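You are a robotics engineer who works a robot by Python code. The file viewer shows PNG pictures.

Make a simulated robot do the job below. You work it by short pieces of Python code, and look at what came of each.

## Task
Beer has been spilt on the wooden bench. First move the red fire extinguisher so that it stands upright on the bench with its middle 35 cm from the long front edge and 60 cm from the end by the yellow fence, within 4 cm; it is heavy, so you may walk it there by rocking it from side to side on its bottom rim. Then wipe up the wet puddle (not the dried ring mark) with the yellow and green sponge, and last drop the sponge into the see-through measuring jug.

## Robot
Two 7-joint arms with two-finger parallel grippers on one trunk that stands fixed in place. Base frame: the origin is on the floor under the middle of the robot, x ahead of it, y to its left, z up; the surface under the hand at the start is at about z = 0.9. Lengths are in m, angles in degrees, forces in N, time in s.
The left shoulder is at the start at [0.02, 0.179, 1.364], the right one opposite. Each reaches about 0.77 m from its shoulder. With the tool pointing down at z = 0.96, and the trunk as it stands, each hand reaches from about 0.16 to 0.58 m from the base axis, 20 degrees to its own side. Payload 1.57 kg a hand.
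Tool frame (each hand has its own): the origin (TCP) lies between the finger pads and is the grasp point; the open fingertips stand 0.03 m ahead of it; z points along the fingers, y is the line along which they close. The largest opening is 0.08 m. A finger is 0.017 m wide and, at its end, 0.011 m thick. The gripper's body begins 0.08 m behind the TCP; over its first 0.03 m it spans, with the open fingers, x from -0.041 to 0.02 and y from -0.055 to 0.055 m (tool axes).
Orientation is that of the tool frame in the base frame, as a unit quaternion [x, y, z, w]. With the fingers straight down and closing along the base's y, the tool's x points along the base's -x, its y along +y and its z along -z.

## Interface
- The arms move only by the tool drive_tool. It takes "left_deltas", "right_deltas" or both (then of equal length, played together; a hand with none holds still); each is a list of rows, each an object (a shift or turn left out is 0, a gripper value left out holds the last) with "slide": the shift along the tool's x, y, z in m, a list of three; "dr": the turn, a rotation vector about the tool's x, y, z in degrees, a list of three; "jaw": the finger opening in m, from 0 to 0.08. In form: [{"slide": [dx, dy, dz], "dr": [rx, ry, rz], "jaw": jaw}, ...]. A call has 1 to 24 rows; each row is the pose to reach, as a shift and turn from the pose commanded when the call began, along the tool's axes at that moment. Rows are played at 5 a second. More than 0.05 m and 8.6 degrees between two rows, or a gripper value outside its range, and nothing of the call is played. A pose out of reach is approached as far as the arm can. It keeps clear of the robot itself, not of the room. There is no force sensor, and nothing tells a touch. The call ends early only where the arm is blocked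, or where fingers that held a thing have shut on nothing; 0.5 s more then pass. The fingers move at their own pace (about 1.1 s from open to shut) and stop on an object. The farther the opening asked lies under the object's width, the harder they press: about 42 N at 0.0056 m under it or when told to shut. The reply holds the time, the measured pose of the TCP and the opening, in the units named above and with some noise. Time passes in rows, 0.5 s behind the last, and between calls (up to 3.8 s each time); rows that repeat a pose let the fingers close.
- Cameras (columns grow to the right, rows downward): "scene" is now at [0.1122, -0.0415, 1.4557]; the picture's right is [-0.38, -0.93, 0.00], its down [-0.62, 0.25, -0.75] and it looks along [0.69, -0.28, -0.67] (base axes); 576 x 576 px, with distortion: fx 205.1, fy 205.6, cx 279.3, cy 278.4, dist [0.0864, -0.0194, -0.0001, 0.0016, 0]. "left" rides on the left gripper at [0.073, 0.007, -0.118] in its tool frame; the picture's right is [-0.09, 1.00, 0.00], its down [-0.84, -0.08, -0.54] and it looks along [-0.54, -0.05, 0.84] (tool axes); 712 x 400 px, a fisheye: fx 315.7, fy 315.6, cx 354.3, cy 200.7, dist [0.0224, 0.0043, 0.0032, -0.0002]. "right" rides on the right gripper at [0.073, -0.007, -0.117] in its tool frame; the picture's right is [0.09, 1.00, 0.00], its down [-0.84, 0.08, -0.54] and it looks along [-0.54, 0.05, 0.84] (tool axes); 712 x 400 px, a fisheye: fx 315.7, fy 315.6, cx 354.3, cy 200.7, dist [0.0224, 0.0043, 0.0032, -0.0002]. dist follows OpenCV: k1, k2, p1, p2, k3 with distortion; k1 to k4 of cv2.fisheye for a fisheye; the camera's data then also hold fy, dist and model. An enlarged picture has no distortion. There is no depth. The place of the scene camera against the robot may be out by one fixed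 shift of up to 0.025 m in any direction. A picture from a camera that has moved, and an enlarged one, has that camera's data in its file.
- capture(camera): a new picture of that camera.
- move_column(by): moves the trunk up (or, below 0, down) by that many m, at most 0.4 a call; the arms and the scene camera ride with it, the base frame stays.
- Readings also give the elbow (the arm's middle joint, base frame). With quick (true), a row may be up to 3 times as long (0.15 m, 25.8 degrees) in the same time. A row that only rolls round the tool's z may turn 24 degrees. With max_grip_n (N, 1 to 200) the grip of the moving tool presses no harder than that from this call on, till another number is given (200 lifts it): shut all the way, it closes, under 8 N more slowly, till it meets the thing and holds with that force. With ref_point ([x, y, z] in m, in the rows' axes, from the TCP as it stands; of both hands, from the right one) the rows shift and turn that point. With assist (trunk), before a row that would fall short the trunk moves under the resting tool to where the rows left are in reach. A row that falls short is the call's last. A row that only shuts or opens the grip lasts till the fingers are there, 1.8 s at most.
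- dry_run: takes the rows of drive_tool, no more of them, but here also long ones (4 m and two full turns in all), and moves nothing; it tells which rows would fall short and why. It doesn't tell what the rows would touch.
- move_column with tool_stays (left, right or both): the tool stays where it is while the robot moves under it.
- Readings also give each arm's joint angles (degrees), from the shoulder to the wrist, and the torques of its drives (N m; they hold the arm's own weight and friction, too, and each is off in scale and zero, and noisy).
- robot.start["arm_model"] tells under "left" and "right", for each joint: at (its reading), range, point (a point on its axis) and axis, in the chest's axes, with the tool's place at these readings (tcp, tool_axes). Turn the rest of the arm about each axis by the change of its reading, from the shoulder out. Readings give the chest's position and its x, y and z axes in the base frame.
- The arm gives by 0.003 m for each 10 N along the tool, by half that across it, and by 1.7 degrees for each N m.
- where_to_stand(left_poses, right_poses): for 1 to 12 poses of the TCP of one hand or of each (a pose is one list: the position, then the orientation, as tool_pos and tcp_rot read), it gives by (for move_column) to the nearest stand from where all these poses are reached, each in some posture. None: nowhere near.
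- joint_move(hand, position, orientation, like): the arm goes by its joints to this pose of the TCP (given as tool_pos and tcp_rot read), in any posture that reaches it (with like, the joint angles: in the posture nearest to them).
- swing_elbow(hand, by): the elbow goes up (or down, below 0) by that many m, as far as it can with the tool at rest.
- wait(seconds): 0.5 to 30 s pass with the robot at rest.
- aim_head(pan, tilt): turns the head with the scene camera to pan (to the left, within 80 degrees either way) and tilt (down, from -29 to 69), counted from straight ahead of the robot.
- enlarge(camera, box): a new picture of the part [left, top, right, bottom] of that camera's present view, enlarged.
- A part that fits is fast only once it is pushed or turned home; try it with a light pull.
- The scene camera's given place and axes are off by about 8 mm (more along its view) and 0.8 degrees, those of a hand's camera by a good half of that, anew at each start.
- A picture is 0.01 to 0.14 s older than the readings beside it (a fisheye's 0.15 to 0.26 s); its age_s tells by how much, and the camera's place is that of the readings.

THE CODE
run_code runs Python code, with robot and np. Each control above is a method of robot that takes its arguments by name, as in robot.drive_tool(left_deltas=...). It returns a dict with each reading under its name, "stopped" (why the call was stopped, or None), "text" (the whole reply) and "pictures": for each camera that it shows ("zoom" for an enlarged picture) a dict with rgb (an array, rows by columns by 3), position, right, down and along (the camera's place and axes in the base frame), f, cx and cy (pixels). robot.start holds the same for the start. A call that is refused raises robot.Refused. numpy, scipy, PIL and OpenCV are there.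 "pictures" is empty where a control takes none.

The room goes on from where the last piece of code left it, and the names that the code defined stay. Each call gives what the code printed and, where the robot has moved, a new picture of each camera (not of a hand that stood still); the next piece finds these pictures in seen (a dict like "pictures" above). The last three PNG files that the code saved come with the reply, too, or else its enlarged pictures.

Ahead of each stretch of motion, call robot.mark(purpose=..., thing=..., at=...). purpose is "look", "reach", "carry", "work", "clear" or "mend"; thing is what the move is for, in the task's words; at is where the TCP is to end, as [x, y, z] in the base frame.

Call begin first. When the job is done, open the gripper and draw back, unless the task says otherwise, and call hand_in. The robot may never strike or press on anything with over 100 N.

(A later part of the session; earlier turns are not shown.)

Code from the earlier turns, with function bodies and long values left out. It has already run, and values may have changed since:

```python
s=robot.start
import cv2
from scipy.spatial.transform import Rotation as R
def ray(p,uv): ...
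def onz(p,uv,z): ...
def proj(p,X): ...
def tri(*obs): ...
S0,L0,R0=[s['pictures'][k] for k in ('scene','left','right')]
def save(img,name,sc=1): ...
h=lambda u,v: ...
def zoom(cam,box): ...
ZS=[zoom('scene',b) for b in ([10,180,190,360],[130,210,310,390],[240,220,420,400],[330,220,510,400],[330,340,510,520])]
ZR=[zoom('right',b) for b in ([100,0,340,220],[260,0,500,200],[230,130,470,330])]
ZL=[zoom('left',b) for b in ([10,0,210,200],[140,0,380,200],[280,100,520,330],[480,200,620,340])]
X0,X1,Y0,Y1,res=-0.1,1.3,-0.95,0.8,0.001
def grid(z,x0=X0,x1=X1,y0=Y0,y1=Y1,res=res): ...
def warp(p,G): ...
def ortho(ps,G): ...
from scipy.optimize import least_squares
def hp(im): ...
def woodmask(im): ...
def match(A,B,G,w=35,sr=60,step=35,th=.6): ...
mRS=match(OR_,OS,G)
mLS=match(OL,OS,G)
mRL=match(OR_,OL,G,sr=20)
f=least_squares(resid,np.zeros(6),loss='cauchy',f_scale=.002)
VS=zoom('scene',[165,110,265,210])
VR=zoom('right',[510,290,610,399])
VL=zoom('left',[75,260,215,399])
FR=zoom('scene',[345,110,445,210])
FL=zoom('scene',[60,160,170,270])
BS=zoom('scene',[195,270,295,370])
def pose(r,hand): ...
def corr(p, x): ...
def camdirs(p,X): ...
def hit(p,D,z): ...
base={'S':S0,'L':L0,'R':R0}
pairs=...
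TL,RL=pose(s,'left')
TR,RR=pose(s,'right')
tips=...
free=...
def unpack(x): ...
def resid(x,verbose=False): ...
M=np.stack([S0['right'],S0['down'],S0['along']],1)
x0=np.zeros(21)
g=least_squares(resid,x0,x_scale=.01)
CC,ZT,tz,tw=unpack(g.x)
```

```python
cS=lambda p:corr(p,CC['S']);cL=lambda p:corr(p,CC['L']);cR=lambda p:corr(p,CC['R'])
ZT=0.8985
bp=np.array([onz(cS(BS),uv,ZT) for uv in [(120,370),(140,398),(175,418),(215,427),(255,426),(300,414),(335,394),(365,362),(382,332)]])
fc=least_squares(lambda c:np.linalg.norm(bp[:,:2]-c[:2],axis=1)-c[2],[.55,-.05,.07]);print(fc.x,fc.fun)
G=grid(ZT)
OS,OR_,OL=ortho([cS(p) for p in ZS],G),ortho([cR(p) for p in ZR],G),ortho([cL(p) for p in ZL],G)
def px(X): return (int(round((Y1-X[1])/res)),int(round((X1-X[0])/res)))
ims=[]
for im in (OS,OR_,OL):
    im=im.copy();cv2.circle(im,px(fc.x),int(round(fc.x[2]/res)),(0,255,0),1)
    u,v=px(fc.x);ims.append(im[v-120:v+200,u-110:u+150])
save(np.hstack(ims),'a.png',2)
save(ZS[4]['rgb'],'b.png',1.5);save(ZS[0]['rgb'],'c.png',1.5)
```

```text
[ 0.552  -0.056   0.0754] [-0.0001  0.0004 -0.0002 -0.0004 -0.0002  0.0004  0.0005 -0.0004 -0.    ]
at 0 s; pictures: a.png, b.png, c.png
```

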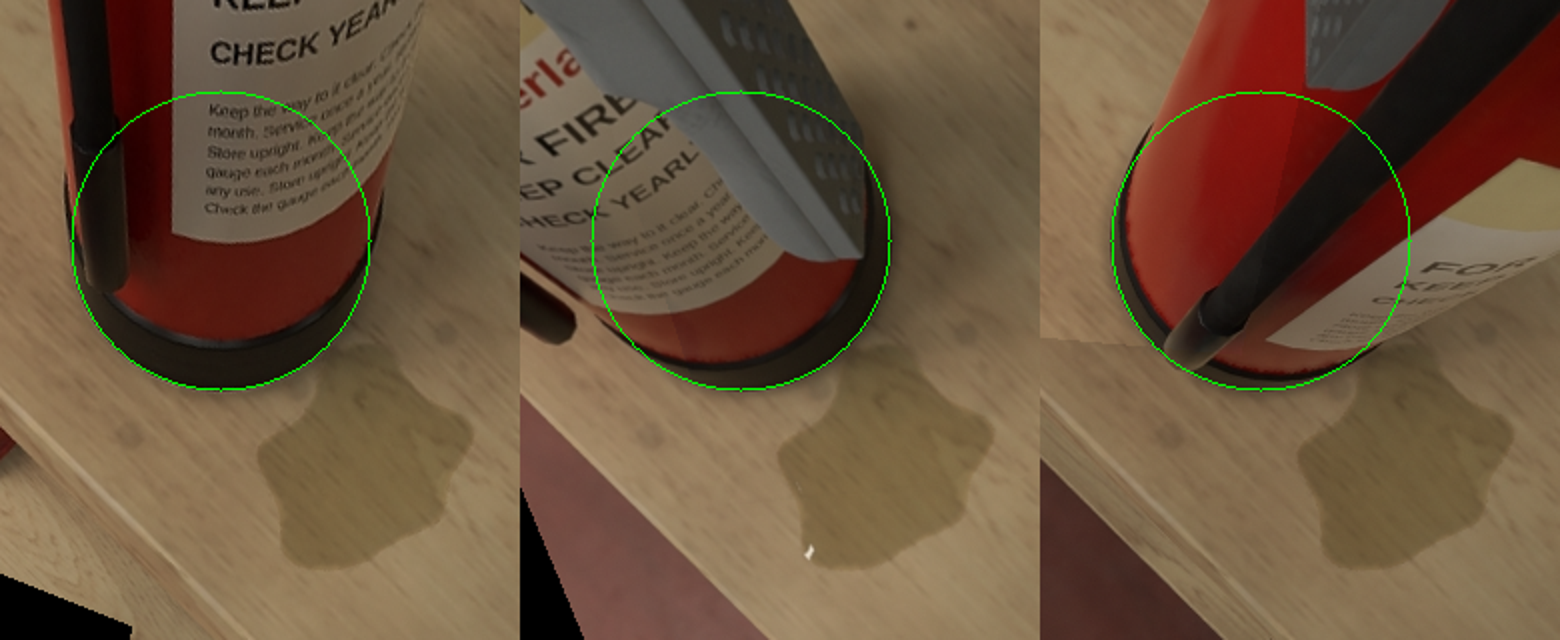

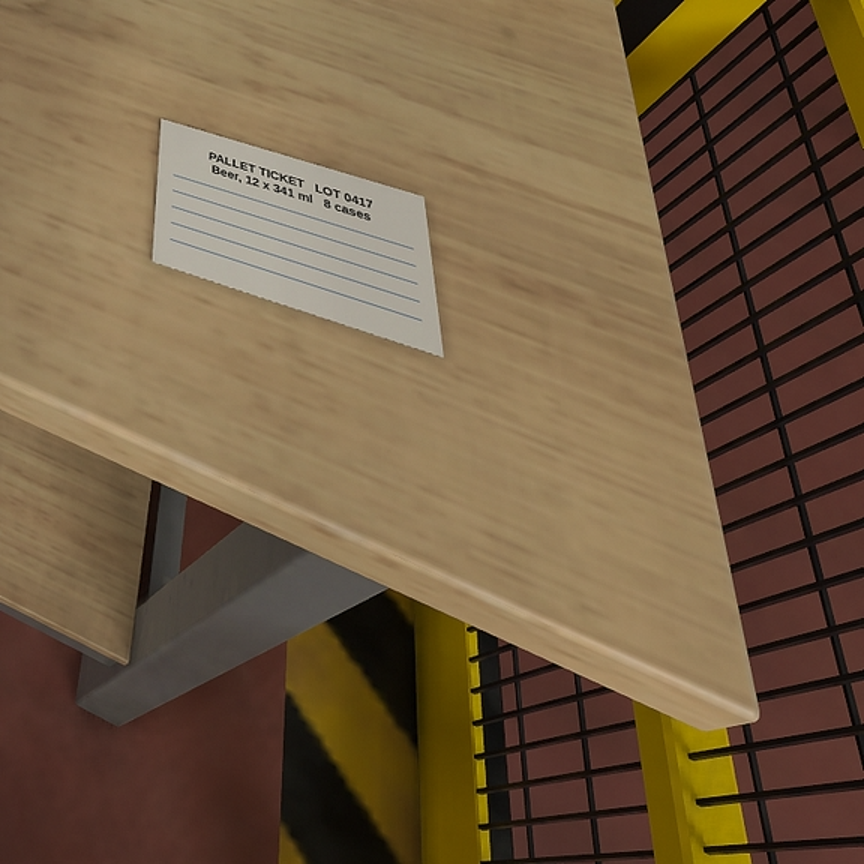

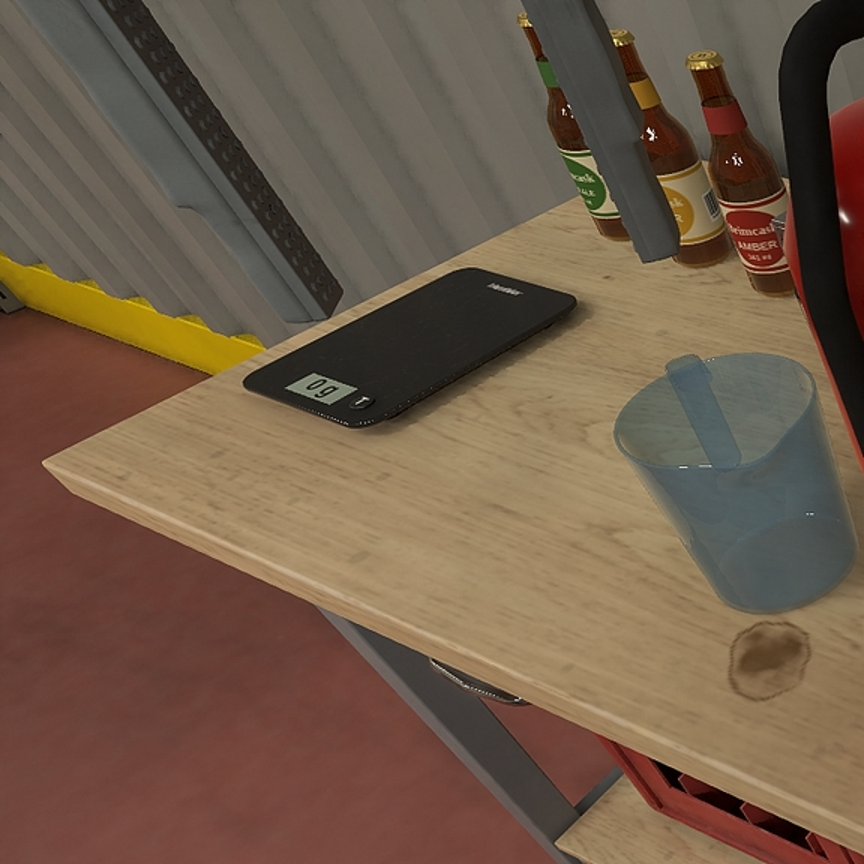

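```python
k=lambda u,v:(u/1.5,v/1.5)
cFR=onz(cS(ZS[4]),k(756,716),ZT);cFL=onz(cS(ZS[0]),k(42,461),ZT);e1=onz(cS(ZS[4]),k(614,0),ZT)
U=(cFL-cFR);print(cFR,cFL,np.linalg.norm(U));U/=np.linalg.norm(U);N=np.array([U[1],-U[0],0])
print(U,N,(e1-cFR)@U)
TGT=cFR+.6*U+.35*N;C0=np.array([.551,-.056,ZT]);print('target',TGT,'now',(C0-cFR)@U,(C0-cFR)@N)
p=cS(VS)
def onplane(p,uv,P0,n):
    o,d=ray(p,uv);return o+d*((P0-o)@n)/(d@n)
vd=C0-p['position'];vd[2]=0;vd/=np.linalg.norm(vd)
for nm,uv in {'brassTL':(167,322),'brassTR':(280,314),'brassBL':(207,487),'brassBR':(312,470),'colL':(196,487),'colR':(322,470)}.items(): print(nm,onplane(p,uv,C0,vd))
noz,e=tri((cS(BS),(153,362)),(cR(ZR[1]),(651,541)));print('nozzle',noz,e,np.degrees(np.arctan2(*(noz-C0)[1::-1])),np.linalg.norm((noz-C0)[:2]))
print('gauge',tri((p,(323,413)),(cL(VL),(398,188))))
print('hosebend',tri((p,(135,425)),(cR(VR),(405,185))))
print('hoseroot',tri((p,(205,405)),(cR(VR),(255,228))))
```

```text
[ 0.0389 -0.3868  0.8985] [1.0898 0.6721 0.8985] 1.4918965584500816
[0.7044 0.7098 0.    ] [ 0.7098 -0.7044  0.    ] -0.0014952546396658944
target [ 0.7099 -0.2075  0.8985] now 0.595546708914043 0.13049457906909692
brassTL [ 0.552  -0.0403  1.3435]
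brassTR [ 0.5499 -0.0729  1.3431]
brassBL [ 0.552 -0.04   1.295]
brassBR [ 0.5499 -0.0736  1.2965]
colL [ 0.5522 -0.0367  1.2954]
colR [ 0.5497 -0.0767  1.2962]
nozzle [ 0.4831 -0.003   0.969 ] [0.0001, 0.0001] 142.0303410839918 0.08609610763507135
gauge (array([ 0.5318, -0.0782,  1.3192]), [0.0002, 0.0002])
hosebend (array([ 0.5112, -0.0244,  1.3276]), [0.0006, 0.0006])
hoseroot (array([ 0.541 , -0.045 ,  1.3224]), [0.0003, 0.0003])
at 0 s; pictures: none, as the robot has not moved
```

```python
hd=np.array([np.cos(np.radians(142)),np.sin(np.radians(142)),0]);gd=np.array([-hd[1],hd[0],0])
for uv in [(244,203),(345,175),(383,125),(283,258),(420,222),(459,140),(403,0)]:
    X=onplane(cR(VR),uv,C0,gd);print('hose',uv,((X-C0)@hd).round(4),X[2].round(4))
for uv in [(1190,610),(1165,500),(1030,330)]:
    X=onplane(cR(R0),h(*uv),C0,gd);print('hose',uv,((X-C0)@hd).round(4),X[2].round(4))
for nm,uv in {'levtip':(394,35),'handletipT':(427,277),'handletipB':(425,309)}.items():
    X=onplane(cS(VS),uv,C0+gd*.01,gd);print(nm,((X-C0)@hd).round(4),X[2].round(4))
JS=zoom('scene',[130,235,220,325]);SS=zoom('scene',[380,275,470,365]);SR=zoom('right',[155,10,245,100])
AM=s['arm_model']
def fk(hand,q,cz=1.3637):
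    m=AM[hand];Rr=np.eye(3);t=np.zeros(3);P=[];A=[]
    for i in range(7):
        p_=Rr@np.array(m['point'][i])+t;a=Rr@np.array(m['axis'][i]);a/=np.linalg.norm(a)
        Ri=R.from_rotvec(a*np.radians(q[i]-m['at'][i])).as_matrix()
        Rr=Ri@Rr;t=Ri@(t-p_)+p_;P.append(p_+[0,0,cz]);A.append(a)
    return Rr@np.array(m['tcp'])+t+[0,0,cz],Rr@np.array(m['tool_axes']).T,np.array(P),np.array(A)
T,Rm,P,A=fk('right',[0,0,0,0,0,0,0]);print(T,Rm,P,A,sep='\n')
for e in (2,5,10,15,20,30,40): 
    P=fk('right',[0,0,0,e,0,0,0])[2];print(e,np.linalg.norm(P[5]-P[1]))
```

```text
hose (244, 203) 0.0163 1.3167
hose (345, 175) 0.0411 1.3199
hose (383, 125) 0.0562 1.3126
hose (283, 258) 0.0165 1.3321
hose (420, 222) 0.048 1.3357
hose (459, 140) 0.0673 1.3225
hose (403, 0) 0.0809 1.2861
hose (1190, 610) 0.067 1.3208
hose (1165, 500) 0.0916 1.2488
hose (1030, 330) 0.0957 1.0234
levtip -0.1173 1.4027
handletipT -0.1209 1.3297
handletipB -0.116 1.3199
[ 0.02   -0.1791  0.5937]
[[-1.      0.     -0.    ]
 [ 0.      1.     -0.0001]
 [ 0.     -0.0001 -1.    ]]
[[ 0.02   -0.1132  1.3637]
 [ 0.02   -0.1792  1.3637]
 [ 0.02   -0.1792  1.2763]
 [ 0.0482 -0.1792  1.0725]
 [ 0.0199 -0.1792  0.9864]
 [ 0.02   -0.1791  0.8037]
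 [ 0.02   -0.1791  0.7487]]
[[ 0.     -1.      0.    ]
 [-1.      0.     -0.    ]
 [ 0.      0.0001 -1.    ]
 [-0.0001 -1.     -0.    ]
 [ 0.     -0.     -1.    ]
 [-0.0001 -1.      0.    ]
 [-0.     -0.0001 -1.    ]]
2 0.5609266691001791
5 0.5619577484432531
10 0.5628214694411648
15 0.5626155052474308
20 0.5613402497718892
30 0.5555936617010887
40 0.545625653593497
at 0 s; pictures: 023_zoom.png, 024_zoom.png, 025_zoom.png
```

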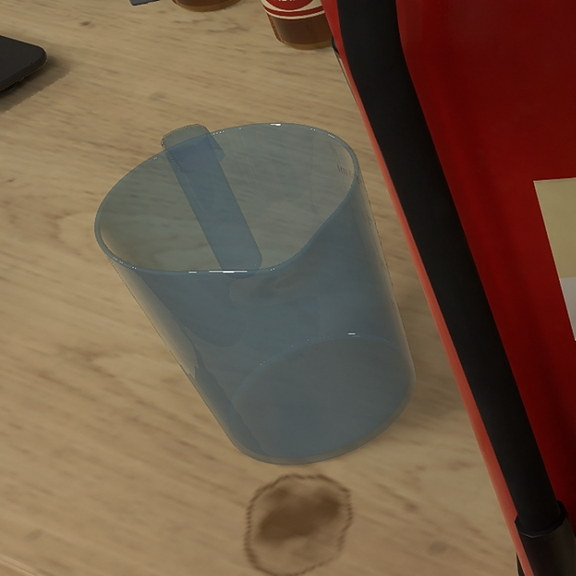

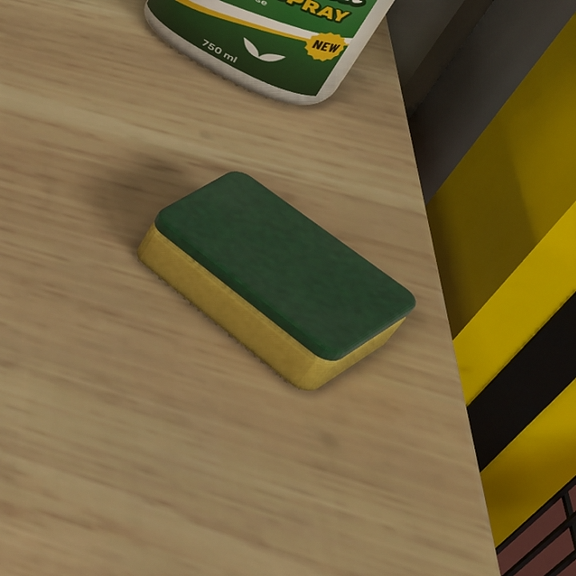

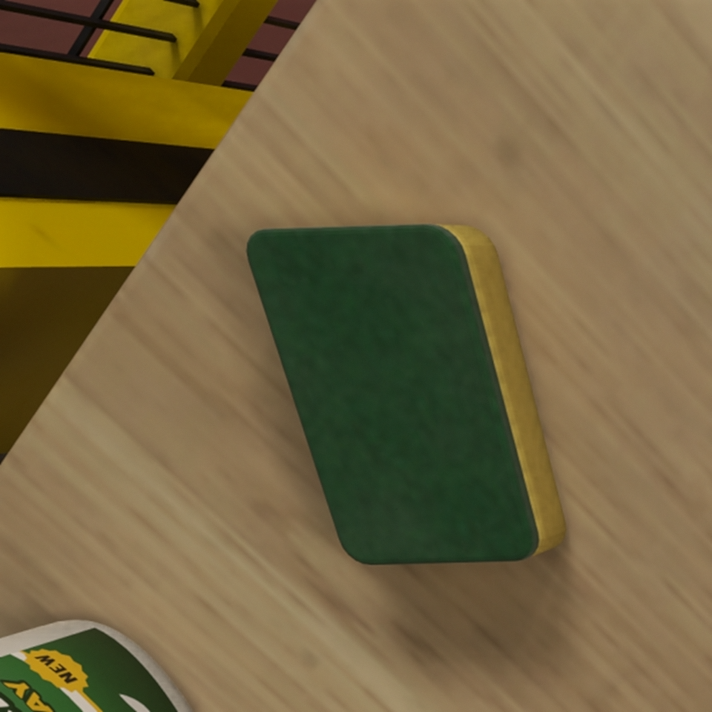

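```python
for a,b in [((153,220),(538,556)),((236,168),(354,567)),((420,301),(245,231)),((331,363),(456,223))]:
    print('sponge',tri((cS(SS),a),(cR(SR),b)))
print('sp bottom',onz(cS(SS),(137,258),ZT),onz(cS(SS),(307,393),ZT))
rimS=[(95,228),(115,186),(150,157),(230,128),(280,124),(330,135),(357,165),(345,205),(130,265),(170,272)]
rimL=[(184,430),(195,470),(230,496),(275,505),(352,476),(375,430),(360,390),(325,367),(198,390)]
def rj(x):
    o=[np.linalg.norm(onz(cS(JS),uv,x[2])[:2]-x[:2])-x[3] for uv in rimS]+[np.linalg.norm(onz(cL(ZL[2]),uv,x[2])[:2]-x[:2])-x[3] for uv in rimL]
    return o
fj=least_squares(rj,[.74,.1,1.03,.06]);print('jug rim',fj.x,abs(fj.fun).max());JUG=fj.x[:3]
bp=np.array([onz(cS(JS),uv,ZT) for uv in [(232,438),(255,459),(290,465),(330,459),(375,440),(408,405)]])
print(least_squares(lambda c:np.linalg.norm(bp[:,:2]-c[:2],axis=1)-c[2],[.74,.1,.05]).x)
FS=zoom('scene',[380,140,576,400]);FRr=zoom('right',[0,0,200,200])
```

```text
sponge (array([ 0.3932, -0.543 ,  0.9258]), [0.0006, 0.0006])
sponge (array([ 0.4016, -0.6032,  0.9302]), [0.0009, 0.0009])
sponge (array([ 0.3082, -0.6142,  0.9305]), [0.0004, 0.0004])
sponge (array([ 0.3002, -0.5521,  0.9265]), [0.0003, 0.0003])
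sp bottom [ 0.3906 -0.5443  0.8985] [ 0.3014 -0.5568  0.8985]
jug rim [0.7364 0.1061 1.0441 0.0593] 0.0017924637044426373
[0.7379 0.106  0.0496]
at 0 s; pictures: 026_zoom.png, 027_zoom.png
```

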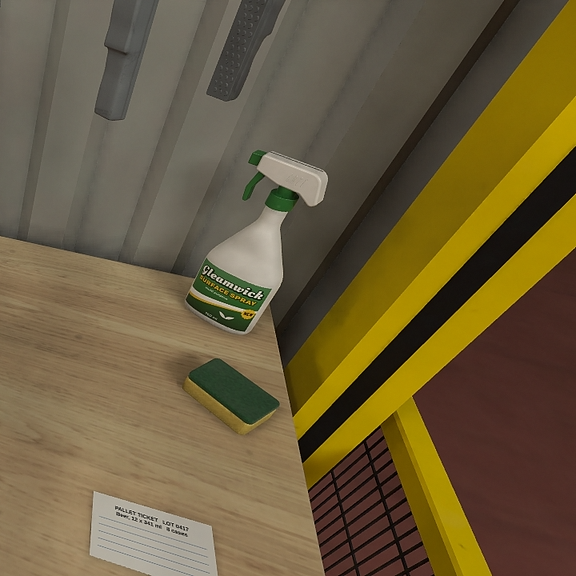

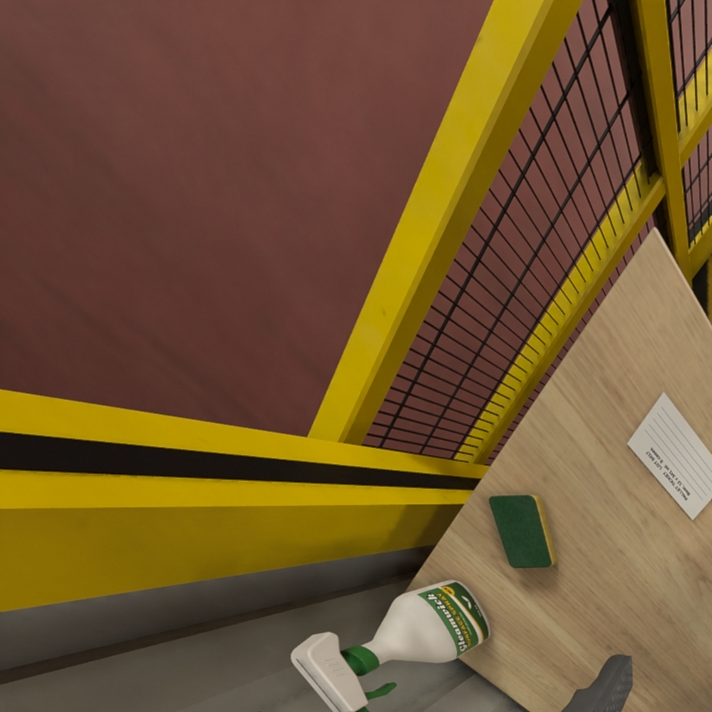

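```python
for a,b in [((413,396),(307,437)),((382,425),(362,445)),((325,175),(305,637))]:
    X,e=tri((cS(FS),a),(cR(FRr),b));print(X,e,'u',(X-cFR)@U,'n',(X-cFR)@N)
def ori(yaw,pitch,roll=0):
    # tool z: heading yaw, pitch below horizontal; roll 0 = camera underneath / on the robot side
    return R.from_euler('z',yaw,degrees=True)*R.from_euler('y',90+pitch,degrees=True)*R.from_euler('z',roll,degrees=True)
print(ori(0,90).as_quat())
def ik(hand,T,Q,q0,cz=1.3637,w=1e-3):
    rg=np.array(AM[hand]['range']);Rm=Q.as_matrix()
    def r_(q):
        t,m,_,_=fk(hand,q,cz)
        return np.concatenate([t-T,.3*R.from_matrix(m@Rm.T).as_rotvec(),w*np.radians(q-q0)])
    f_=least_squares(r_,np.clip(q0,rg[:,0]+1.1,rg[:,1]-1.1),bounds=(rg[:,0]+1,rg[:,1]-1))
    return f_.x,np.linalg.norm(f_.fun[:6])
def rows_from(T0,Q0,poses,jaws=None):
    rows=[]
    for i,(T,Q) in enumerate(poses):
        r_={'slide':[float(v) for v in Q0.inv().apply(T-T0)],'dr':[float(v) for v in np.degrees((Q0.inv()*Q).as_rotvec())]}
        if jaws is not None and jaws[i] is not None: r_['jaw']=float(jaws[i])
        rows.append(r_)
    return rows
qR=np.array(s['right_joint angles']);qL=np.array(s['left_joint angles'])
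NECK=np.array([.551,-.056,1.3195])
for pitch in (0,10,20):
  for roll in (0,180):
    Q=ori(-38,pitch,roll);T=NECK-Q.apply([0,0,.012])
    q,e=ik('right',T,Q,qR);print(pitch,roll,q.round(0),round(e,4),fk('right',q)[2][3])
Q=ori(-38,15,0);T=NECK-Q.apply([0,0,.012])
r=robot.dry_run(right_deltas=rows_from(TR,RR,[(T-Q.apply([0,0,.12]),Q),(T,Q),(T+TGT-C0,Q)]));print(r)
```

```text
[ 0.2658 -0.8957  0.8596] [0.0039, 0.0039] u -0.20134037115798412 n 0.5196472242139154
[ 0.2635 -0.8691  0.8037] [0.0008, 0.0008] u -0.1840905638564484 n 0.4991546772817485
[ 0.4319 -0.6714  1.1832] [0.0039, 0.0039] u 0.0748982076682807 n 0.4794578949251652
[0. 1. 0. 0.]
0 0 [ -65.  146.   64.  122.   22. -102.  112.] 0.142 [ 0.2569 -0.321   1.4606]
0 180 [ -65.  146.   64.  122.   22. -102.  -68.] 0.1421 [ 0.2569 -0.321   1.4606]
10 0 [-65. 146.  69. 120.  33. -99. 112.] 0.1317 [ 0.2564 -0.3202  1.4627]
10 180 [-65. 146.  69. 120.  33. -99. -68.] 0.1317 [ 0.2564 -0.3202  1.4627]
20 0 [-65. 146.  73. 117.  43. -97. 110.] 0.1223 [ 0.256  -0.3196  1.4647]
20 180 [-65. 146.  73. 117.  43. -97. -70.] 0.1224 [ 0.256  -0.3196  1.4647]
{'stopped': None, 'text': 'right hand would fall short: row 1, 2, 3 (row 1: joint 2 at its end (1 is at the shoulder); short by 0.145 m and 36.0 degrees; another posture of the arm reaches the last pose; with assist the robot looks for a place from which the rows are in reach)', 'right hand would fall short': 'row 1, 2, 3 (row 1: joint 2 at its end (1 is at the shoulder); short by 0.145 m and 36.0 degrees; another posture of the arm reaches the last pose; with assist the robot looks for a place from which the rows are in reach)', 'pictures': {}}
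at 0 s; pictures: scene
```

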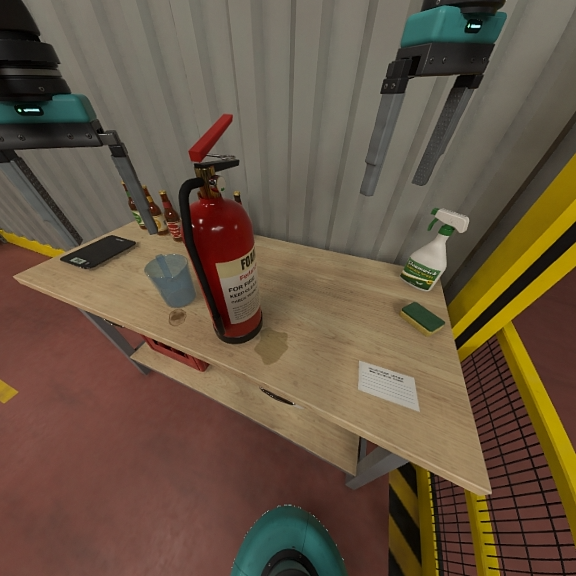

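```python
PITCH=15
Qg=ori(-38,PITCH);GC=NECK+gd*0.007;Tg=GC-Qg.apply([0,0,.010])
print('grasp',Tg)
qn=np.array([50,15,-40,90,0,-60,0.])
def ext_dist(X):
    # rough distance to the extinguisher at its start
    v=X-C0;rr=np.hypot(v[0],v[1])
    d1=np.hypot(rr,max(0,X[2]-1.22))-.075
    def seg(a,b,r_):
        a=C0+hd*a[0]+[0,0,a[1]-ZT];b=C0+hd*b[0]+[0,0,b[1]-ZT];t=np.clip((X-a)@(b-a)/((b-a)@(b-a)),0,1);return np.linalg.norm(X-a-t*(b-a))-r_
    return min(d1,seg((0,1.29),(0,1.35),.033),seg((0,1.324),(.055,1.324),.012),seg((.055,1.324),(.085,1.25),.012),seg((0,1.36),(-.12,1.4),.015))
for nm,(T,Q) in {'g':(Tg,Qg),'pre12':(Tg-Qg.apply([0,0,.12]),Qg),'A':(np.array([.40,-.05,1.33]),ori(-20,45)),'B':(np.array([.38,-.15,1.33]),ori(-10,45)),'C':(np.array([.42,.0,1.37]),ori(-30,25))}.items():
    q,e=ik('right',T,Q,qn);print(nm,q.round(0),round(e,4),fk('right',q)[2][[3,5]].ravel())
    if nm=='g':continue
    for t in np.linspace(0,1,11):
        t_,m,P,_=fk('right',qR+(q-qR)*t)
        dl=np.linalg.norm(np.cross(t_-TR,(T-TR)/np.linalg.norm(T-TR)))
        print('   ',t_.round(3),m[:,2].round(2),'dl',dl.round(3),'ext',min(ext_dist(t_+m@[0,y,.03]) for y in(-.05,.05)).round(3))
```

```text
grasp [ 0.5391 -0.0556  1.3221]
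g [  53.  -10.  -41.   90.  -48. -106.   49.] 0.0 [ 0.2598 -0.1087  1.2116  0.3792  0.0692  1.3764]
pre12 [  48.  -22.  -47.   98.  -63. -114.   40.] 0.0184 [ 0.2269 -0.0511  1.2013  0.2895  0.1273  1.3946]
    [ 0.358 -0.293  1.365] [ 0.  0. -1.] dl 0.001 ext 0.218
    [ 0.35  -0.404  1.328] [ 0.07 -0.09 -0.99] dl 0.047 ext 0.29
    [ 0.334 -0.481  1.264] [ 0.08 -0.18 -0.98] dl 0.112 ext 0.357
    [ 0.328 -0.517  1.187] [ 0.05 -0.25 -0.97] dl 0.19 ext 0.394
    [ 0.339 -0.511  1.112] [ 0.04 -0.32 -0.95] dl 0.265 ext 0.386
    [ 0.372 -0.467  1.057] [ 0.07 -0.39 -0.92] dl 0.32 ext 0.336
    [ 0.42  -0.393  1.036] [ 0.16 -0.47 -0.87] dl 0.343 ext 0.252
    [ 0.471 -0.296  1.057] [ 0.31 -0.54 -0.79] dl 0.325 ext 0.146
    [ 0.505 -0.188  1.123] [ 0.5  -0.57 -0.65] dl 0.262 ext 0.034
    [ 0.504 -0.082  1.226] [ 0.67 -0.58 -0.46] dl 0.153 ext -0.072
    [0.454 0.006 1.347] [ 0.78 -0.58 -0.23] dl 0.011 ext 0.042
A [  32.  -22.  -28.  127.  -47. -114.   13.] 0.0767 [ 0.1825 -0.0579  1.1528  0.2648 -0.0104  1.4058]
    [ 0.358 -0.293  1.365] [ 0.  0. -1.] dl 0.001 ext 0.218
    [ 0.346 -0.383  1.321] [ 0.05 -0.07 -1.  ] dl 0.057 ext 0.275
    [ 0.333 -0.44   1.259] [ 0.07 -0.13 -0.99] dl 0.126 ext 0.324
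    [ 0.331 -0.463  1.191] [ 0.1  -0.18 -0.98] dl 0.197 ext 0.345
    [ 0.342 -0.451  1.128] [ 0.14 -0.21 -0.97] dl 0.257 ext 0.33
    [ 0.368 -0.408  1.084] [ 0.21 -0.24 -0.95] dl 0.296 ext 0.281
    [ 0.402 -0.343  1.067] [ 0.32 -0.26 -0.91] dl 0.306 ext 0.207
    [ 0.434 -0.265  1.083] [ 0.45 -0.27 -0.85] dl 0.283 ext 0.121
    [ 0.455 -0.185  1.131] [ 0.58 -0.27 -0.77] dl 0.229 ext 0.038
    [ 0.455 -0.114  1.203] [ 0.7  -0.26 -0.67] dl 0.149 ext -0.01
    [ 0.429 -0.062  1.286] [ 0.78 -0.24 -0.57] dl 0.054 ext 0.013
B [  92.   48.  -61.  139.   66. -114.   88.] 0.0 [ 0.2345 -0.3772  1.3831  0.2338 -0.1243  1.4785]
    [ 0.358 -0.293  1.365] [ 0.  0. -1.] dl 0.001 ext 0.218
    [ 0.328 -0.347  1.356] [ 0.03 -0.01 -1.  ] dl 0.032 ext 0.264
    [ 0.304 -0.38   1.334] [ 0.04 -0.   -1.  ] dl 0.067 ext 0.294
    [ 0.29  -0.391  1.305] [ 0.05  0.02 -1.  ] dl 0.099 ext 0.304
    [ 0.29  -0.385  1.276] [ 0.07  0.03 -1.  ] dl 0.123 ext 0.295
    [ 0.302 -0.363  1.255] [ 0.11  0.03 -0.99] dl 0.133 ext 0.269
    [ 0.322 -0.329  1.246] [ 0.17  0.01 -0.99] dl 0.13 ext 0.23
    [ 0.344 -0.288  1.25 ] [ 0.26 -0.02 -0.97] dl 0.112 ext 0.185
    [ 0.363 -0.243  1.268] [ 0.38 -0.06 -0.92] dl 0.083 ext 0.14
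    [ 0.376 -0.196  1.296] [ 0.53 -0.1  -0.84] dl 0.044 ext 0.107
    [ 0.38 -0.15  1.33] [ 0.7  -0.12 -0.71] dl 0.0 ext 0.099
C [  44.  -22.  -41.  113.  -58. -114.   28.] 0.0433 [ 0.2165 -0.0529  1.1876  0.262   0.0742  1.4218]
    [ 0.358 -0.293  1.365] [ 0.  0. -1.] dl 0.001 ext 0.218
    [ 0.347 -0.395  1.325] [ 0.06 -0.09 -0.99] dl 0.04 ext 0.284
    [ 0.334 -0.463  1.262] [ 0.08 -0.16 -0.98] dl 0.101 ext 0.342
    [ 0.331 -0.492  1.189] [ 0.08 -0.23 -0.97] dl 0.174 ext 0.37
    [ 0.346 -0.481  1.122] [ 0.1  -0.29 -0.95] dl 0.242 ext 0.356
    [ 0.379 -0.436  1.074] [ 0.16 -0.34 -0.93] dl 0.293 ext 0.302
    [ 0.423 -0.363  1.06 ] [ 0.27 -0.39 -0.88] dl 0.315 ext 0.218
    [ 0.466 -0.272  1.085] [ 0.43 -0.42 -0.8 ] dl 0.299 ext 0.117
    [ 0.491 -0.174  1.149] [ 0.59 -0.44 -0.68] dl 0.243 ext 0.015
    [ 0.485 -0.084  1.243] [ 0.74 -0.43 -0.52] dl 0.149 ext -0.051
    [ 0.438 -0.016  1.351] [ 0.84 -0.43 -0.34] dl 0.028 ext 0.035
at 0 s; pictures: none, as the robot has not moved
```

```python
RG=np.array(AM['right']['range'])
def Rx(a):c,s_=np.cos(a),np.sin(a);return np.array([[1,0,0],[0,c,-s_],[0,s_,c]])
def Ry(a):c,s_=np.cos(a),np.sin(a);return np.array([[c,0,s_],[0,1,0],[-s_,0,c]])
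def Rz(a):c,s_=np.cos(a),np.sin(a);return np.array([[c,-s_,0],[s_,c,0],[0,0,1]])
UA=np.array([.0282,0,-.2912]);FA=np.array([-.0282,0,-.2688])
def fkr(q,cz=1.3637):
    q=np.radians(q);S=np.array([.02,-.1792,cz]);R3=Ry(-q[0])@Rx(-q[1])@Rz(-q[2]);E=S+R3@UA;R4=R3@Ry(-q[3]);W=E+R4@FA
    R7=R4@Rz(-q[4])@Ry(-q[5])@Rz(-q[6]);m=R7@np.diag([-1,1,-1.]);return W+.21*m[:,2],m,E,W
print(fkr(qR)[0],fk('right',qR)[0])
q4s=np.radians(np.linspace(12,150,500));d4=np.array([np.linalg.norm(UA+Ry(-a)@FA) for a in q4s])
def allik(T,Q,cz=1.3637,n=180):
    m=Q.as_matrix();S=np.array([.02,-.1792,cz]);w=T-.21*m[:,2]-S;d=np.linalg.norm(w)
    if d>d4[0] or d<d4[-1]: return None,None
    q4=np.interp(-d,-d4,q4s);v=UA+Ry(-q4)@FA
    R0_=R.align_vectors([w],[v])[0]
    R3=R.from_rotvec(np.outer(np.linspace(0,2*np.pi,n,endpoint=False),w/d))*R0_
    a=-R3.as_euler('YXZ',degrees=True)
    Rw=(R3*R.from_euler('y',-q4)).inv()*R.from_matrix(m@np.diag([-1,1,-1.]))
    b=-Rw.as_euler('ZYZ',degrees=True)
    q=np.c_[a,np.full(n,np.degrees(q4)),b]
    return q,np.minimum(q-RG[:,0],RG[:,1]-q).min(1)
def best(T,Q,cz=1.3637):
    q,mg=allik(T,Q,cz)
    if q is None: return None,-99
    i=mg.argmax();return q[i].round(0),round(mg[i],1)
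import warnings;warnings.simplefilter('ignore')
for cz in (1.25,1.3637,1.45,1.51):
  for pitch in (0,8,15):
    Q=ori(-38,pitch);T=GC-Q.apply([0,0,.01])
    print(cz,pitch,best(T,Q,cz),best(T+hd*.06+[0,0,.05],Q,cz),[best(GC+TGT-C0-ori(y,pitch).apply([0,0,.01]),ori(y,pitch),cz)[1] for y in(-38,-15,20)])
```

```text
[ 0.3575 -0.2932  1.3647] [ 0.3576 -0.2932  1.3648]
1.25 0 (array([ 133.,   -5., -130.,   89.,   58.,  -98.,  120.]), np.float64(16.6)) (array([ 142.,   -9., -125.,   89.,   67., -101.,  117.]), np.float64(13.6)) [np.float64(37.2), np.float64(56.1), np.float64(66.0)]
1.25 8 (array([ 134.,   -3., -126.,   87.,   64.,  -96.,  115.]), np.float64(19.4)) (array([ 144.,   -7., -123.,   86.,   74.,  -98.,  112.]), np.float64(15.6)) [np.float64(35.6), np.float64(54.8), np.float64(62.9)]
1.25 15 (array([ 135.,   -1., -125.,   84.,   70.,  -93.,  111.]), np.float64(21.7)) (array([ 143.,   -6., -120.,   83.,   78.,  -97.,  108.]), np.float64(17.5)) [np.float64(33.2), np.float64(52.9), np.float64(58.0)]
1.3637 0 (array([ 49.,  -6., -48.,  90., -58., -98.,  56.]), np.float64(16.5)) (array([ 131.,  -14., -131.,   95.,   64., -105.,  133.]), np.float64(9.4)) [np.float64(37.7), np.float64(56.6), np.float64(67.2)]
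1.3637 8 (array([ 121.,   -5., -131.,   90.,   57.,  -99.,  129.]), np.float64(15.8)) (array([ 132.,  -11., -127.,   94.,   69., -101.,  129.]), np.float64(12.5)) [np.float64(38.0), np.float64(56.7), np.float64(67.2)]
1.3637 15 (array([ 122.,   -2., -128.,   90.,   61.,  -96.,  125.]), np.float64(19.0)) (array([ 133.,   -8., -124.,   93.,   73.,  -98.,  126.]), np.float64(15.3)) [np.float64(37.6), np.float64(55.9), np.float64(65.3)]
1.45 0 (array([ 41.,  -4., -52.,  84., -60., -96.,  69.]), np.float64(19.1)) (array([  40.,  -11.,  -52.,   92.,  -67., -102.,   57.]), np.float64(12.1)) [np.float64(33.9), np.float64(53.8), np.float64(57.4)]
1.45 8 (array([ 42.,  -6., -47.,  87., -55., -97.,  63.]), np.float64(16.9)) (array([ 119.,  -13., -130.,   94.,   62., -105.,  138.]), np.float64(9.9)) [np.float64(35.6), np.float64(54.8), np.float64(62.9)]
1.45 15 (array([ 109.,   -4., -130.,   88.,   53.,  -98.,  132.]), np.float64(16.6)) (array([ 121.,  -10., -127.,   94.,   66., -101.,  135.]), np.float64(13.3)) [np.float64(36.2), np.float64(54.9), np.float64(62.9)]
1.51 0 (array([ 38.,  -3., -56.,  77., -61., -94.,  79.]), np.float64(20.2)) (array([  36.,   -8.,  -56.,   87.,  -67., -101.,   67.]), np.float64(14.3)) [np.float64(26.6), np.float64(49.8), np.float64(46.6)]
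1.51 8 (array([ 39.,  -4., -53.,  81., -54., -96.,  74.]), np.float64(19.0)) (array([  36.,  -11.,  -52.,   90.,  -63., -102.,   62.]), np.float64(12.1)) [np.float64(30.8), np.float64(51.7), np.float64(55.5)]
1.51 15 (array([ 39.,  -6., -48.,  83., -50., -97.,  69.]), np.float64(17.5)) (array([ 111.,  -11., -129.,   92.,   60., -104.,  139.]), np.float64(11.4)) [np.float64(32.6), np.float64(52.5), np.float64(57.1)]
at 0 s; pictures: none, as the robot has not moved
```

```python
T,Rm,P,A=fk('left',[0]*7);print(T,Rm,A,sep='\n')
RF=0.075;SL=np.array([.02,.1792,1.3637])
def step_pose(c,side,wdir,th,tilt,frac):
    # rigid motion of the extinguisher: pivot on the rim (side=+1 left), chord of the step along wdir
    a=np.radians(wdir+side*90-side*th/2);e=np.array([np.cos(a),np.sin(a),0]);pv=c+RF*e
    Rt=R.from_rotvec(np.cross([0,0,1],e)*np.radians(tilt));Rw=R.from_euler('z',side*th*frac,degrees=True)*Rt
    return pv,Rw
def app(pv,Rw,T,Q): return pv+Rw.apply(T-pv),Rw*Q
for pitch in (5,10):
  Qg=ori(-38,pitch);Tg=GC-Qg.apply([0,0,.015])
  for steps in ([(1,30),(-1,44),(1,38),(-1,34),(1,18)],[(-1,24),(1,48),(-1,40),(1,36),(-1,14)]):
    c=C0.copy();T,Q=Tg,Qg;poses=[(Tg-Qg.apply([0,0,.1])+[0,0,.02],Qg),(Tg,Qg)]
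    for side,th in steps:
        wd=np.degrees(np.arctan2(*(TGT+[-.01,.005,0]-c)[1::-1]))
        for tl,fr in ((6,0),(6,.5),(6,1),(0,1)):
            pv,Rw=step_pose(c,side,wd,th,tl,fr);poses.append(app(pv,Rw,T,Q))
        T,Q=poses[-1];c=pv+Rw.apply(c-pv)
    print(pitch,steps,'end',c-TGT,'wrist',np.array([np.linalg.norm(t-q.apply([0,0,.21])-SL) for t,q in poses]).round(3))
    print(robot.dry_run(left_deltas=rows_from(TL,RL,poses))['text'])
    q=qL.copy();prev=(TL,RL)
    for i,(t_,q_) in enumerate(poses):
        for a in np.linspace(0,1,6)[1:]:
            q,e=ik('left',prev[0]+(t_-prev[0])*a,prev[1]*R.from_rotvec((prev[1].inv()*q_).as_rotvec()*a),q)
        prev=(t_,q_)
        if i%2==1: print('    ',q.round(0),round(e,4))
```

```text
[0.0201 0.1793 0.5938]
[[-1.      0.      0.0001]
 [ 0.      1.     -0.    ]
 [-0.0001 -0.     -1.    ]]
[[ 0.     -1.      0.    ]
 [ 1.      0.      0.0001]
 [-0.0001 -0.      1.    ]
 [ 0.0001 -1.     -0.    ]
 [-0.0001 -0.      1.    ]
 [ 0.     -1.     -0.    ]
 [-0.0001  0.      1.    ]]
5 [(1, 30), (-1, 44), (1, 38), (-1, 34), (1, 18)] end [-0.0084  0.0034  0.    ] wrist [0.275 0.366 0.399 0.391 0.41  0.412 0.425 0.409 0.439 0.474 0.509 0.486
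 0.5   0.506 0.514 0.504 0.522 0.55  0.575 0.566 0.565 0.558]
left hand would fall short: row 4, 5, 6, 7, 8, 9, 13, 14, 15, 16, 17, 19, 20, 22 (row 4: joint 5 at its end (1 is at the shoulder); short by 0.004 m and 6.0 degrees; another posture of the arm reaches the last pose; with assist the robot looks for a place from which the rows are in reach)
     [  62.   31.  -60.  111. -163.   41. -130.] 0.0
     [  75.   27.  -69.  102. -163.   53. -114.] 0.0217
     [ 132.  -14. -144.   97. -150.   62.  -33.] 0.0
     [ 136.  -16. -146.   97. -163.   50.  -29.] 0.0394
     [  76.   19.  -73.   77. -115.   14. -171.] 0.0
     [  75.   11.  -67.   72. -160.   29. -126.] 0.0
     [ 115.  -18. -141.   64. -152.   45.  -49.] 0.0
     [ 118.  -21. -146.   62. -163.   32.  -41.] 0.0234
     [  97.   -7. -122.   36. -112.  -13. -128.] 0.0
     [  93.  -18. -142.   12. -124.  -14.  -88.] 0.0032
     [  89.  -20. -101.   20. -163.   10.  -96.] 0.0035
5 [(-1, 24), (1, 48), (-1, 40), (1, 36), (-1, 14)] end [-0.0105  0.0055  0.    ] wrist [0.275 0.366 0.355 0.378 0.413 0.447 0.488 0.438 0.446 0.455 0.464 0.458
 0.489 0.521 0.555 0.532 0.541 0.545 0.545 0.54  0.539 0.555]
left hand would fall short: row 9, 10, 11, 12, 17, 18, 19, 20, 21 (row 9: joint 5 at its end (1 is at the shoulder); short by 0.012 m and 17.0 degrees; another posture of the arm reaches the last pose; with assist the robot looks for a place from which the rows are in reach)
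     [  62.   31.  -60.  111. -163.   41. -130.] 0.0
     [  51.   20.  -44.  107. -141.   42. -171.] 0.0
     [ 105.   29. -118.   87. -113.  -17. -144.] 0.0
     [  72.   24.  -67.   89. -155.   29. -128.] 0.0
     [ 126.  -16. -146.   84. -155.   51.  -34.] 0.0
     [  54.   -5.  -39.   81. -163.   41. -171.] 0.0253
     [ 100.    6. -117.   56. -110.  -14. -138.] 0.0
     [  83.    2.  -78.   50. -148.   14. -129.] 0.0
     [ 104.  -22. -137.   40. -152.   32.  -61.] 0.0
     [ 104.  -22. -133.   44. -163.   32.  -61.] 0.0
     [  79.  -17.  -60.   29. -163.   14. -141.] 0.0018
10 [(1, 30), (-1, 44), (1, 38), (-1, 34), (1, 18)] end [-0.0084  0.0034  0.    ] wrist [0.28  0.367 0.402 0.395 0.412 0.414 0.427 0.41  0.439 0.475 0.512 0.489
 0.502 0.507 0.516 0.506 0.522 0.552 0.579 0.569 0.567 0.56 ]
left hand would fall short: row 8, 9, 10, 11, 12, 13, 17, 19, 20, 21 (row 8: joint 5 at its end (1 is at the shoulder); short by 0.002 m and 6.0 degrees; another posture of the arm reaches the last pose; with assist the robot looks for a place from which the rows are in reach)
     [  74.   34.  -72.  110. -158.   42. -123.] 0.0
     [  75.   26.  -70.  103. -163.   56. -113.] 0.0
     [ 101.    9. -104.   97. -163.   75.  -79.] 0.0
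     [ 107.   13. -108.   97. -163.   50.  -85.] 0.0171
     [  93.   20.  -96.   76. -118.    7. -148.] 0.0
     [  88.   13.  -86.   71. -151.   27. -114.] 0.0
     [  95.   -5. -100.   63. -163.   52.  -89.] 0.0
     [ 106.   -7. -119.   63. -163.   32.  -76.] 0.0026
     [  99.   -8. -123.   34. -144.  -11.  -95.] 0.0
     [  95.  -18. -137.   12. -155.  -16.  -62.] 0.006
     [  91.  -19.  -97.   22. -137.   14. -125.] 0.0
10 [(-1, 24), (1, 48), (-1, 40), (1, 36), (-1, 14)] end [-0.0105  0.0055  0.    ] wrist [0.28  0.367 0.357 0.379 0.413 0.448 0.491 0.442 0.448 0.457 0.467 0.459
 0.489 0.523 0.558 0.535 0.543 0.547 0.547 0.541 0.541 0.557]
left hand would fall short: row 12, 13, 14 (row 12: joint 5 at its end (1 is at the shoulder); short by 0.003 m and 6.0 degrees; another posture of the arm reaches the last pose; with assist the robot looks for a place from which the rows are in reach)
     [  74.   34.  -72.  110. -158.   42. -123.] 0.0
     [  81.   32.  -78.  107. -148.   31. -133.] 0.0
     [ 109.   28. -120.   86. -125.  -14. -129.] 0.0
     [  88.   27.  -86.   88. -151.   26. -113.] 0.0
     [ 109.    2. -116.   83. -158.   57.  -71.] 0.0
     [  87.    9.  -85.   82. -163.   41. -115.] 0.0089
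     [ 103.    5. -119.   55. -130.  -12. -115.] 0.0
     [  98.    0. -109.   48. -141.    8. -102.] 0.0
     [  95.  -16. -104.   39. -156.   35.  -94.] 0.0
     [  96.  -17. -106.   43. -161.   34.  -94.] 0.0
     [  96.  -17. -116.   28. -136.   10. -106.] 0.0
at 0 s; pictures: scene
```

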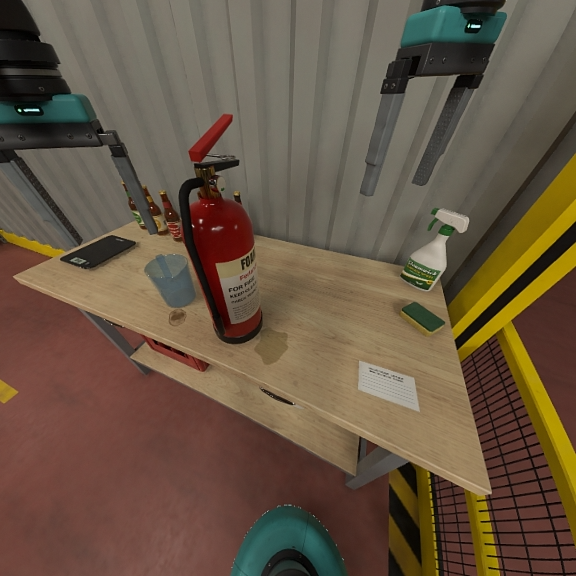

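```python
from scipy.optimize import minimize
PITCH=4
Qg=ori(-38,PITCH);Tg=GC-Qg.apply([0,0,.010])
Qp=ori(-32,PITCH);Tp=Tg+hd*.06+[0,0,.045]
def bestdown(T,Q,cz=1.3637):
    q,mg=allik(T,Q,cz);mg=np.where(q[:,0]<85,mg,-99);i=mg.argmax();return q[i].round(0),round(mg[i],1)
print(bestdown(Tg,Qg),bestdown(Tp,Qp),Tp,Tp-Qp.apply([0,0,.21]))
print(robot.where_to_stand(right_poses=[list(map(float,np.r_[Tg,Qg.as_quat()])),list(map(float,np.r_[Tp,Qp.as_quat()]))])['text'])
qp=bestdown(Tp,Qp)[0]
ts=np.linspace(0,1,15)
def jpath(q): return np.array([fkr(qR+(q-qR)*t)[0] for t in ts])
def cost(q):
    P=jpath(q);T=P[-1];L=np.linalg.norm(np.diff(P,axis=0),axis=1).sum()+np.linalg.norm(T-Tp)
    u=(T-P[0])/np.linalg.norm(T-P[0]);tt=np.clip((P-P[0])@u,0,np.linalg.norm(T-P[0]));dl=np.linalg.norm(P-P[0]-np.outer(tt,u),axis=1).max()
    sink=min(P[0,2],T[2])-P[:,2].min()
    ang=(R.from_matrix(fkr(q)[1]).inv()*Qp).magnitude()
    return L+.25*ang+.1*np.linalg.norm(np.radians(q-qp))+200*(max(0,dl-.16)**2+max(0,sink-.03)**2+max(0,.2-ext_dist(T))**2)
o_=minimize(cost,[25,30,0,120,10,-70,10],bounds=[(a+14,b-14) for a,b in RG],method='L-BFGS-B',options={'eps':1e-3,'gtol':1e-8})
qe=o_.x;Te,me,Ee,We=fkr(qe);print(qe.round(0),Te,me,Ee,We,sep='\n');print(jpath(qe))
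```

```text
(array([  50.,   -8.,  -46.,   90.,  -55., -100.,   54.]), np.float64(14.7)) (array([  50.,  -13.,  -47.,  101.,  -58., -105.,   42.]), np.float64(10.1)) [ 0.4915 -0.0184  1.3652] [0.3139 0.0926 1.3798]
by: 0.0
[ 29.  -7.  29. 130. -11. -64. -14.]
[ 0.4652 -0.3944  1.3213]
[[-0.0592  0.5299  0.846 ]
 [ 0.037   0.848  -0.5286]
 [-0.9976 -0.     -0.0698]]
[ 0.1828 -0.1563  1.1217]
[ 0.2876 -0.2834  1.336 ]
[[ 0.3575 -0.2932  1.3647]
 [ 0.3656 -0.3321  1.3559]
 [ 0.3749 -0.3648  1.3446]
 [ 0.3858 -0.3912  1.3324]
 [ 0.3983 -0.4114  1.3205]
 [ 0.412  -0.4257  1.3103]
 [ 0.4263 -0.4348  1.3027]
 [ 0.4403 -0.4394  1.2982]
 [ 0.4529 -0.4402  1.2969]
 [ 0.4634 -0.4379  1.2984]
 [ 0.4709 -0.4332  1.3021]
 [ 0.4749 -0.4264  1.3071]
 [ 0.4753 -0.4177  1.3125]
 [ 0.472  -0.4071  1.3174]
 [ 0.4652 -0.3944  1.3213]]
at 0 s; pictures: scene
```

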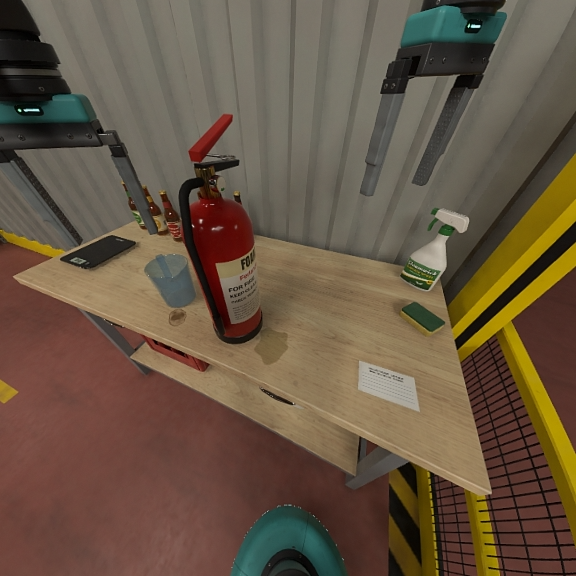

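```python
from scipy.spatial.transform import Slerp
CMD={'left':(np.array([.4668,.0878,1.3122]),R.from_quat([0,1,0,0])),'right':(TR,RR)}
LOG=[]
def show(r,hand='right'):
    T,Q=pose(r,hand);Tc,Qc=CMD[hand]
    print('t',r['t'],'stopped',r['stopped'],'pos',T,'err mm',((T-Tc)*1000).round(1),'deg',np.degrees((Qc.inv()*Q).as_rotvec()).round(1),'w',r[hand+'_gripper_width'])
    print('   q',r[hand+'_joint angles'],'tau',r[hand+'_joint torques'],'elbow',r[hand+'_elbow'],'chest',r['chest position'])
def drive(hand,poses,jaws=None,**kw):
    global last
    rows=rows_from(*CMD[hand],poses,jaws)
    r=robot.drive_tool(**{hand+'_deltas':rows},**kw);last=r;LOG.append(r)
    CMD[hand]=poses[-1];show(r,hand)
    if r['stopped'] or 'short' in r['text']: print(r['text'])
    return r
def dry(hand,poses): return robot.dry_run(**{hand+'_deltas':rows_from(*CMD[hand],poses)})['text']
def sm(t): t=np.clip(t,0,1);return t*t*(3-2*t)
def slerp(Q0,Q1,a): return Q0*R.from_rotvec((Q0.inv()*Q1).as_rotvec()*a)
def line(P0,P1,n): return [(P0[0]+(P1[0]-P0[0])*sm(i/n),slerp(P0[1],P1[1],sm(i/n))) for i in range(1,n+1)]
L=lambda v:[float(x) for x in v]
Te=np.array([.48,-.35,1.31]);Qe=ori(-20,5)
qs,mg=allik(Te,Qe);i=np.argmin(abs(qs[:,1]-4)+1000*(qs[:,0]>80));qe=qs[i];print(qe.round(0),mg[i],ext_dist(Te));P=jpath(qe);print(P[::2])
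pl=line(CMD['left'],(np.array([.42,.35,1.312]),CMD['left'][1]),10)
d_=dry('left',pl);print(d_)
assert 'fall short' not in d_ and P[:,2].min()>Te[2]-.04
robot.mark(purpose='clear',thing='red fire extinguisher',at=L(pl[-1][0]))
drive('left',pl)
robot.mark(purpose='reach',thing='red fire extinguisher',at=L(Tg))
r=robot.joint_move(hand='right',position=L(Te),orientation=L(Qe.as_quat()),like=L(qe));CMD['right']=(Te,Qe);last=r;show(r);print(r['text'])
```

```text
[ 21.   5.  21. 131.   1. -68.  -4.] 12.864668174298231 0.24055823551287647
[[ 0.3575 -0.2932  1.3647]
 [ 0.3694 -0.3611  1.3355]
 [ 0.3877 -0.4024  1.3004]
 [ 0.4134 -0.418   1.271 ]
 [ 0.4427 -0.4129  1.2565]
 [ 0.4682 -0.3947  1.2608]
 [ 0.4824 -0.3717  1.2813]
 [ 0.48   -0.35    1.31  ]]
every row is in reach
Traceback (most recent call last):
  File "code19", line 25, in <module>
    assert 'fall short' not in d_ and P[:,2].min()>Te[2]-.04
           ^^^^^^^^^^^^^^^^^^^^^^^^^^^^^^^^^^^^^^^^^^^^^^^^^
AssertionError
at 0 s; pictures: scene
```

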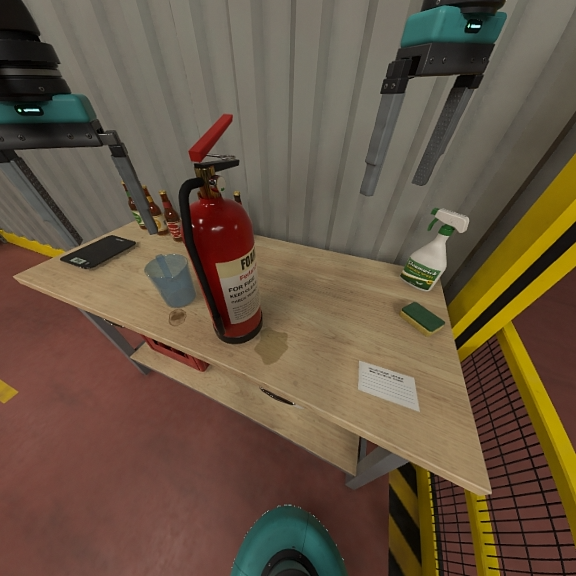

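```python
Te=np.array([.485,-.35,1.275]);Qe=ori(-20,7)
qs,mg=allik(Te,Qe);i=np.argmin(abs(qs[:,1]-2)+1000*(qs[:,0]>80));qe=qs[i];print(qe.round(0),mg[i],ext_dist(Te));P=jpath(qe);print(P[:,2].min())
assert P[:,2].min()>Te[2]-.04
robot.mark(purpose='clear',thing='red fire extinguisher',at=L(pl[-1][0]))
drive('left',pl)
robot.mark(purpose='reach',thing='red fire extinguisher',at=L(Tg))
r=robot.joint_move(hand='right',position=L(Te),orientation=L(Qe.as_quat()),like=L(qe));CMD['right']=(Te,Qe);last=r;show(r);print(r['text'])
```

```text
[ 18.   2.  22. 129.   1. -63.  -5.] 15.26547186679386 0.23129560884870676
1.2380353021863129
t 2.4 stopped None pos [0.4198 0.3503 1.3134] err mm [-0.2  0.3  1.4] deg [0.1 0.  0. ] w 0.0802
   q [110.8, 60.4, -88.6, 81.2, -82.4, 110.7, -157.7] tau [10.61, -3.75, 5.34, -0.33, 0.16, 0.05, 0.03] elbow [0.1788, 0.4184, 1.426] chest [-0.0001, 0.0006, 1.3637]
t 6.1 stopped None pos [ 0.4843 -0.3496  1.2748] err mm [-0.7  0.4 -0.2] deg [ 0.2 -0.1  0. ] w 0.0801
   q [27.7, 74.1, -35.2, 128.8, -5.9, -67.4, 83.0] tau [6.4, 6.56, 5.86, 2.5, -0.76, 0.12, 0.01] elbow [0.0851, -0.4562, 1.291] chest [-0.0002, 0.0007, 1.3636]
t: 6.1
left_tool_pos: [0.4198, 0.35, 1.3129]
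left_tcp_rot: [0.0, 1.0, 0.0, 0.0]
left_gripper_width: 0.0802
left_joint angles: [112.4, 60.4, -91.1, 81.3, -81.5, 109.8, -157.7]
left_joint torques: [9.58, -3.39, 5.37, -0.55, 0.14, 0.04, -0.01]
left_elbow: [0.1748, 0.4203, 1.4257]
right_tool_pos: [0.4843, -0.3496, 1.2748]
right_tcp_rot: [0.131, 0.737, -0.116, 0.653]
right_gripper_width: 0.0801
right_joint angles: [27.7, 74.1, -35.2, 128.8, -5.9, -67.4, 83.0]
right_joint torques: [6.4, 6.56, 5.86, 2.5, -0.76, 0.12, 0.01]
right_elbow: [0.0851, -0.4562, 1.291]
trunk travel left (down, up): [-0.417, 0.153]
chest position: [-0.0002, 0.0007, 1.3636]
chest axes: [[1.0, 0.0, 0.0], [0.0, 1.0, -0.0001], [0.0, 0.0001, 1.0]]
head pan, tilt: [-22.1, 41.7]
at 6 s; pictures: scene, right, left
```

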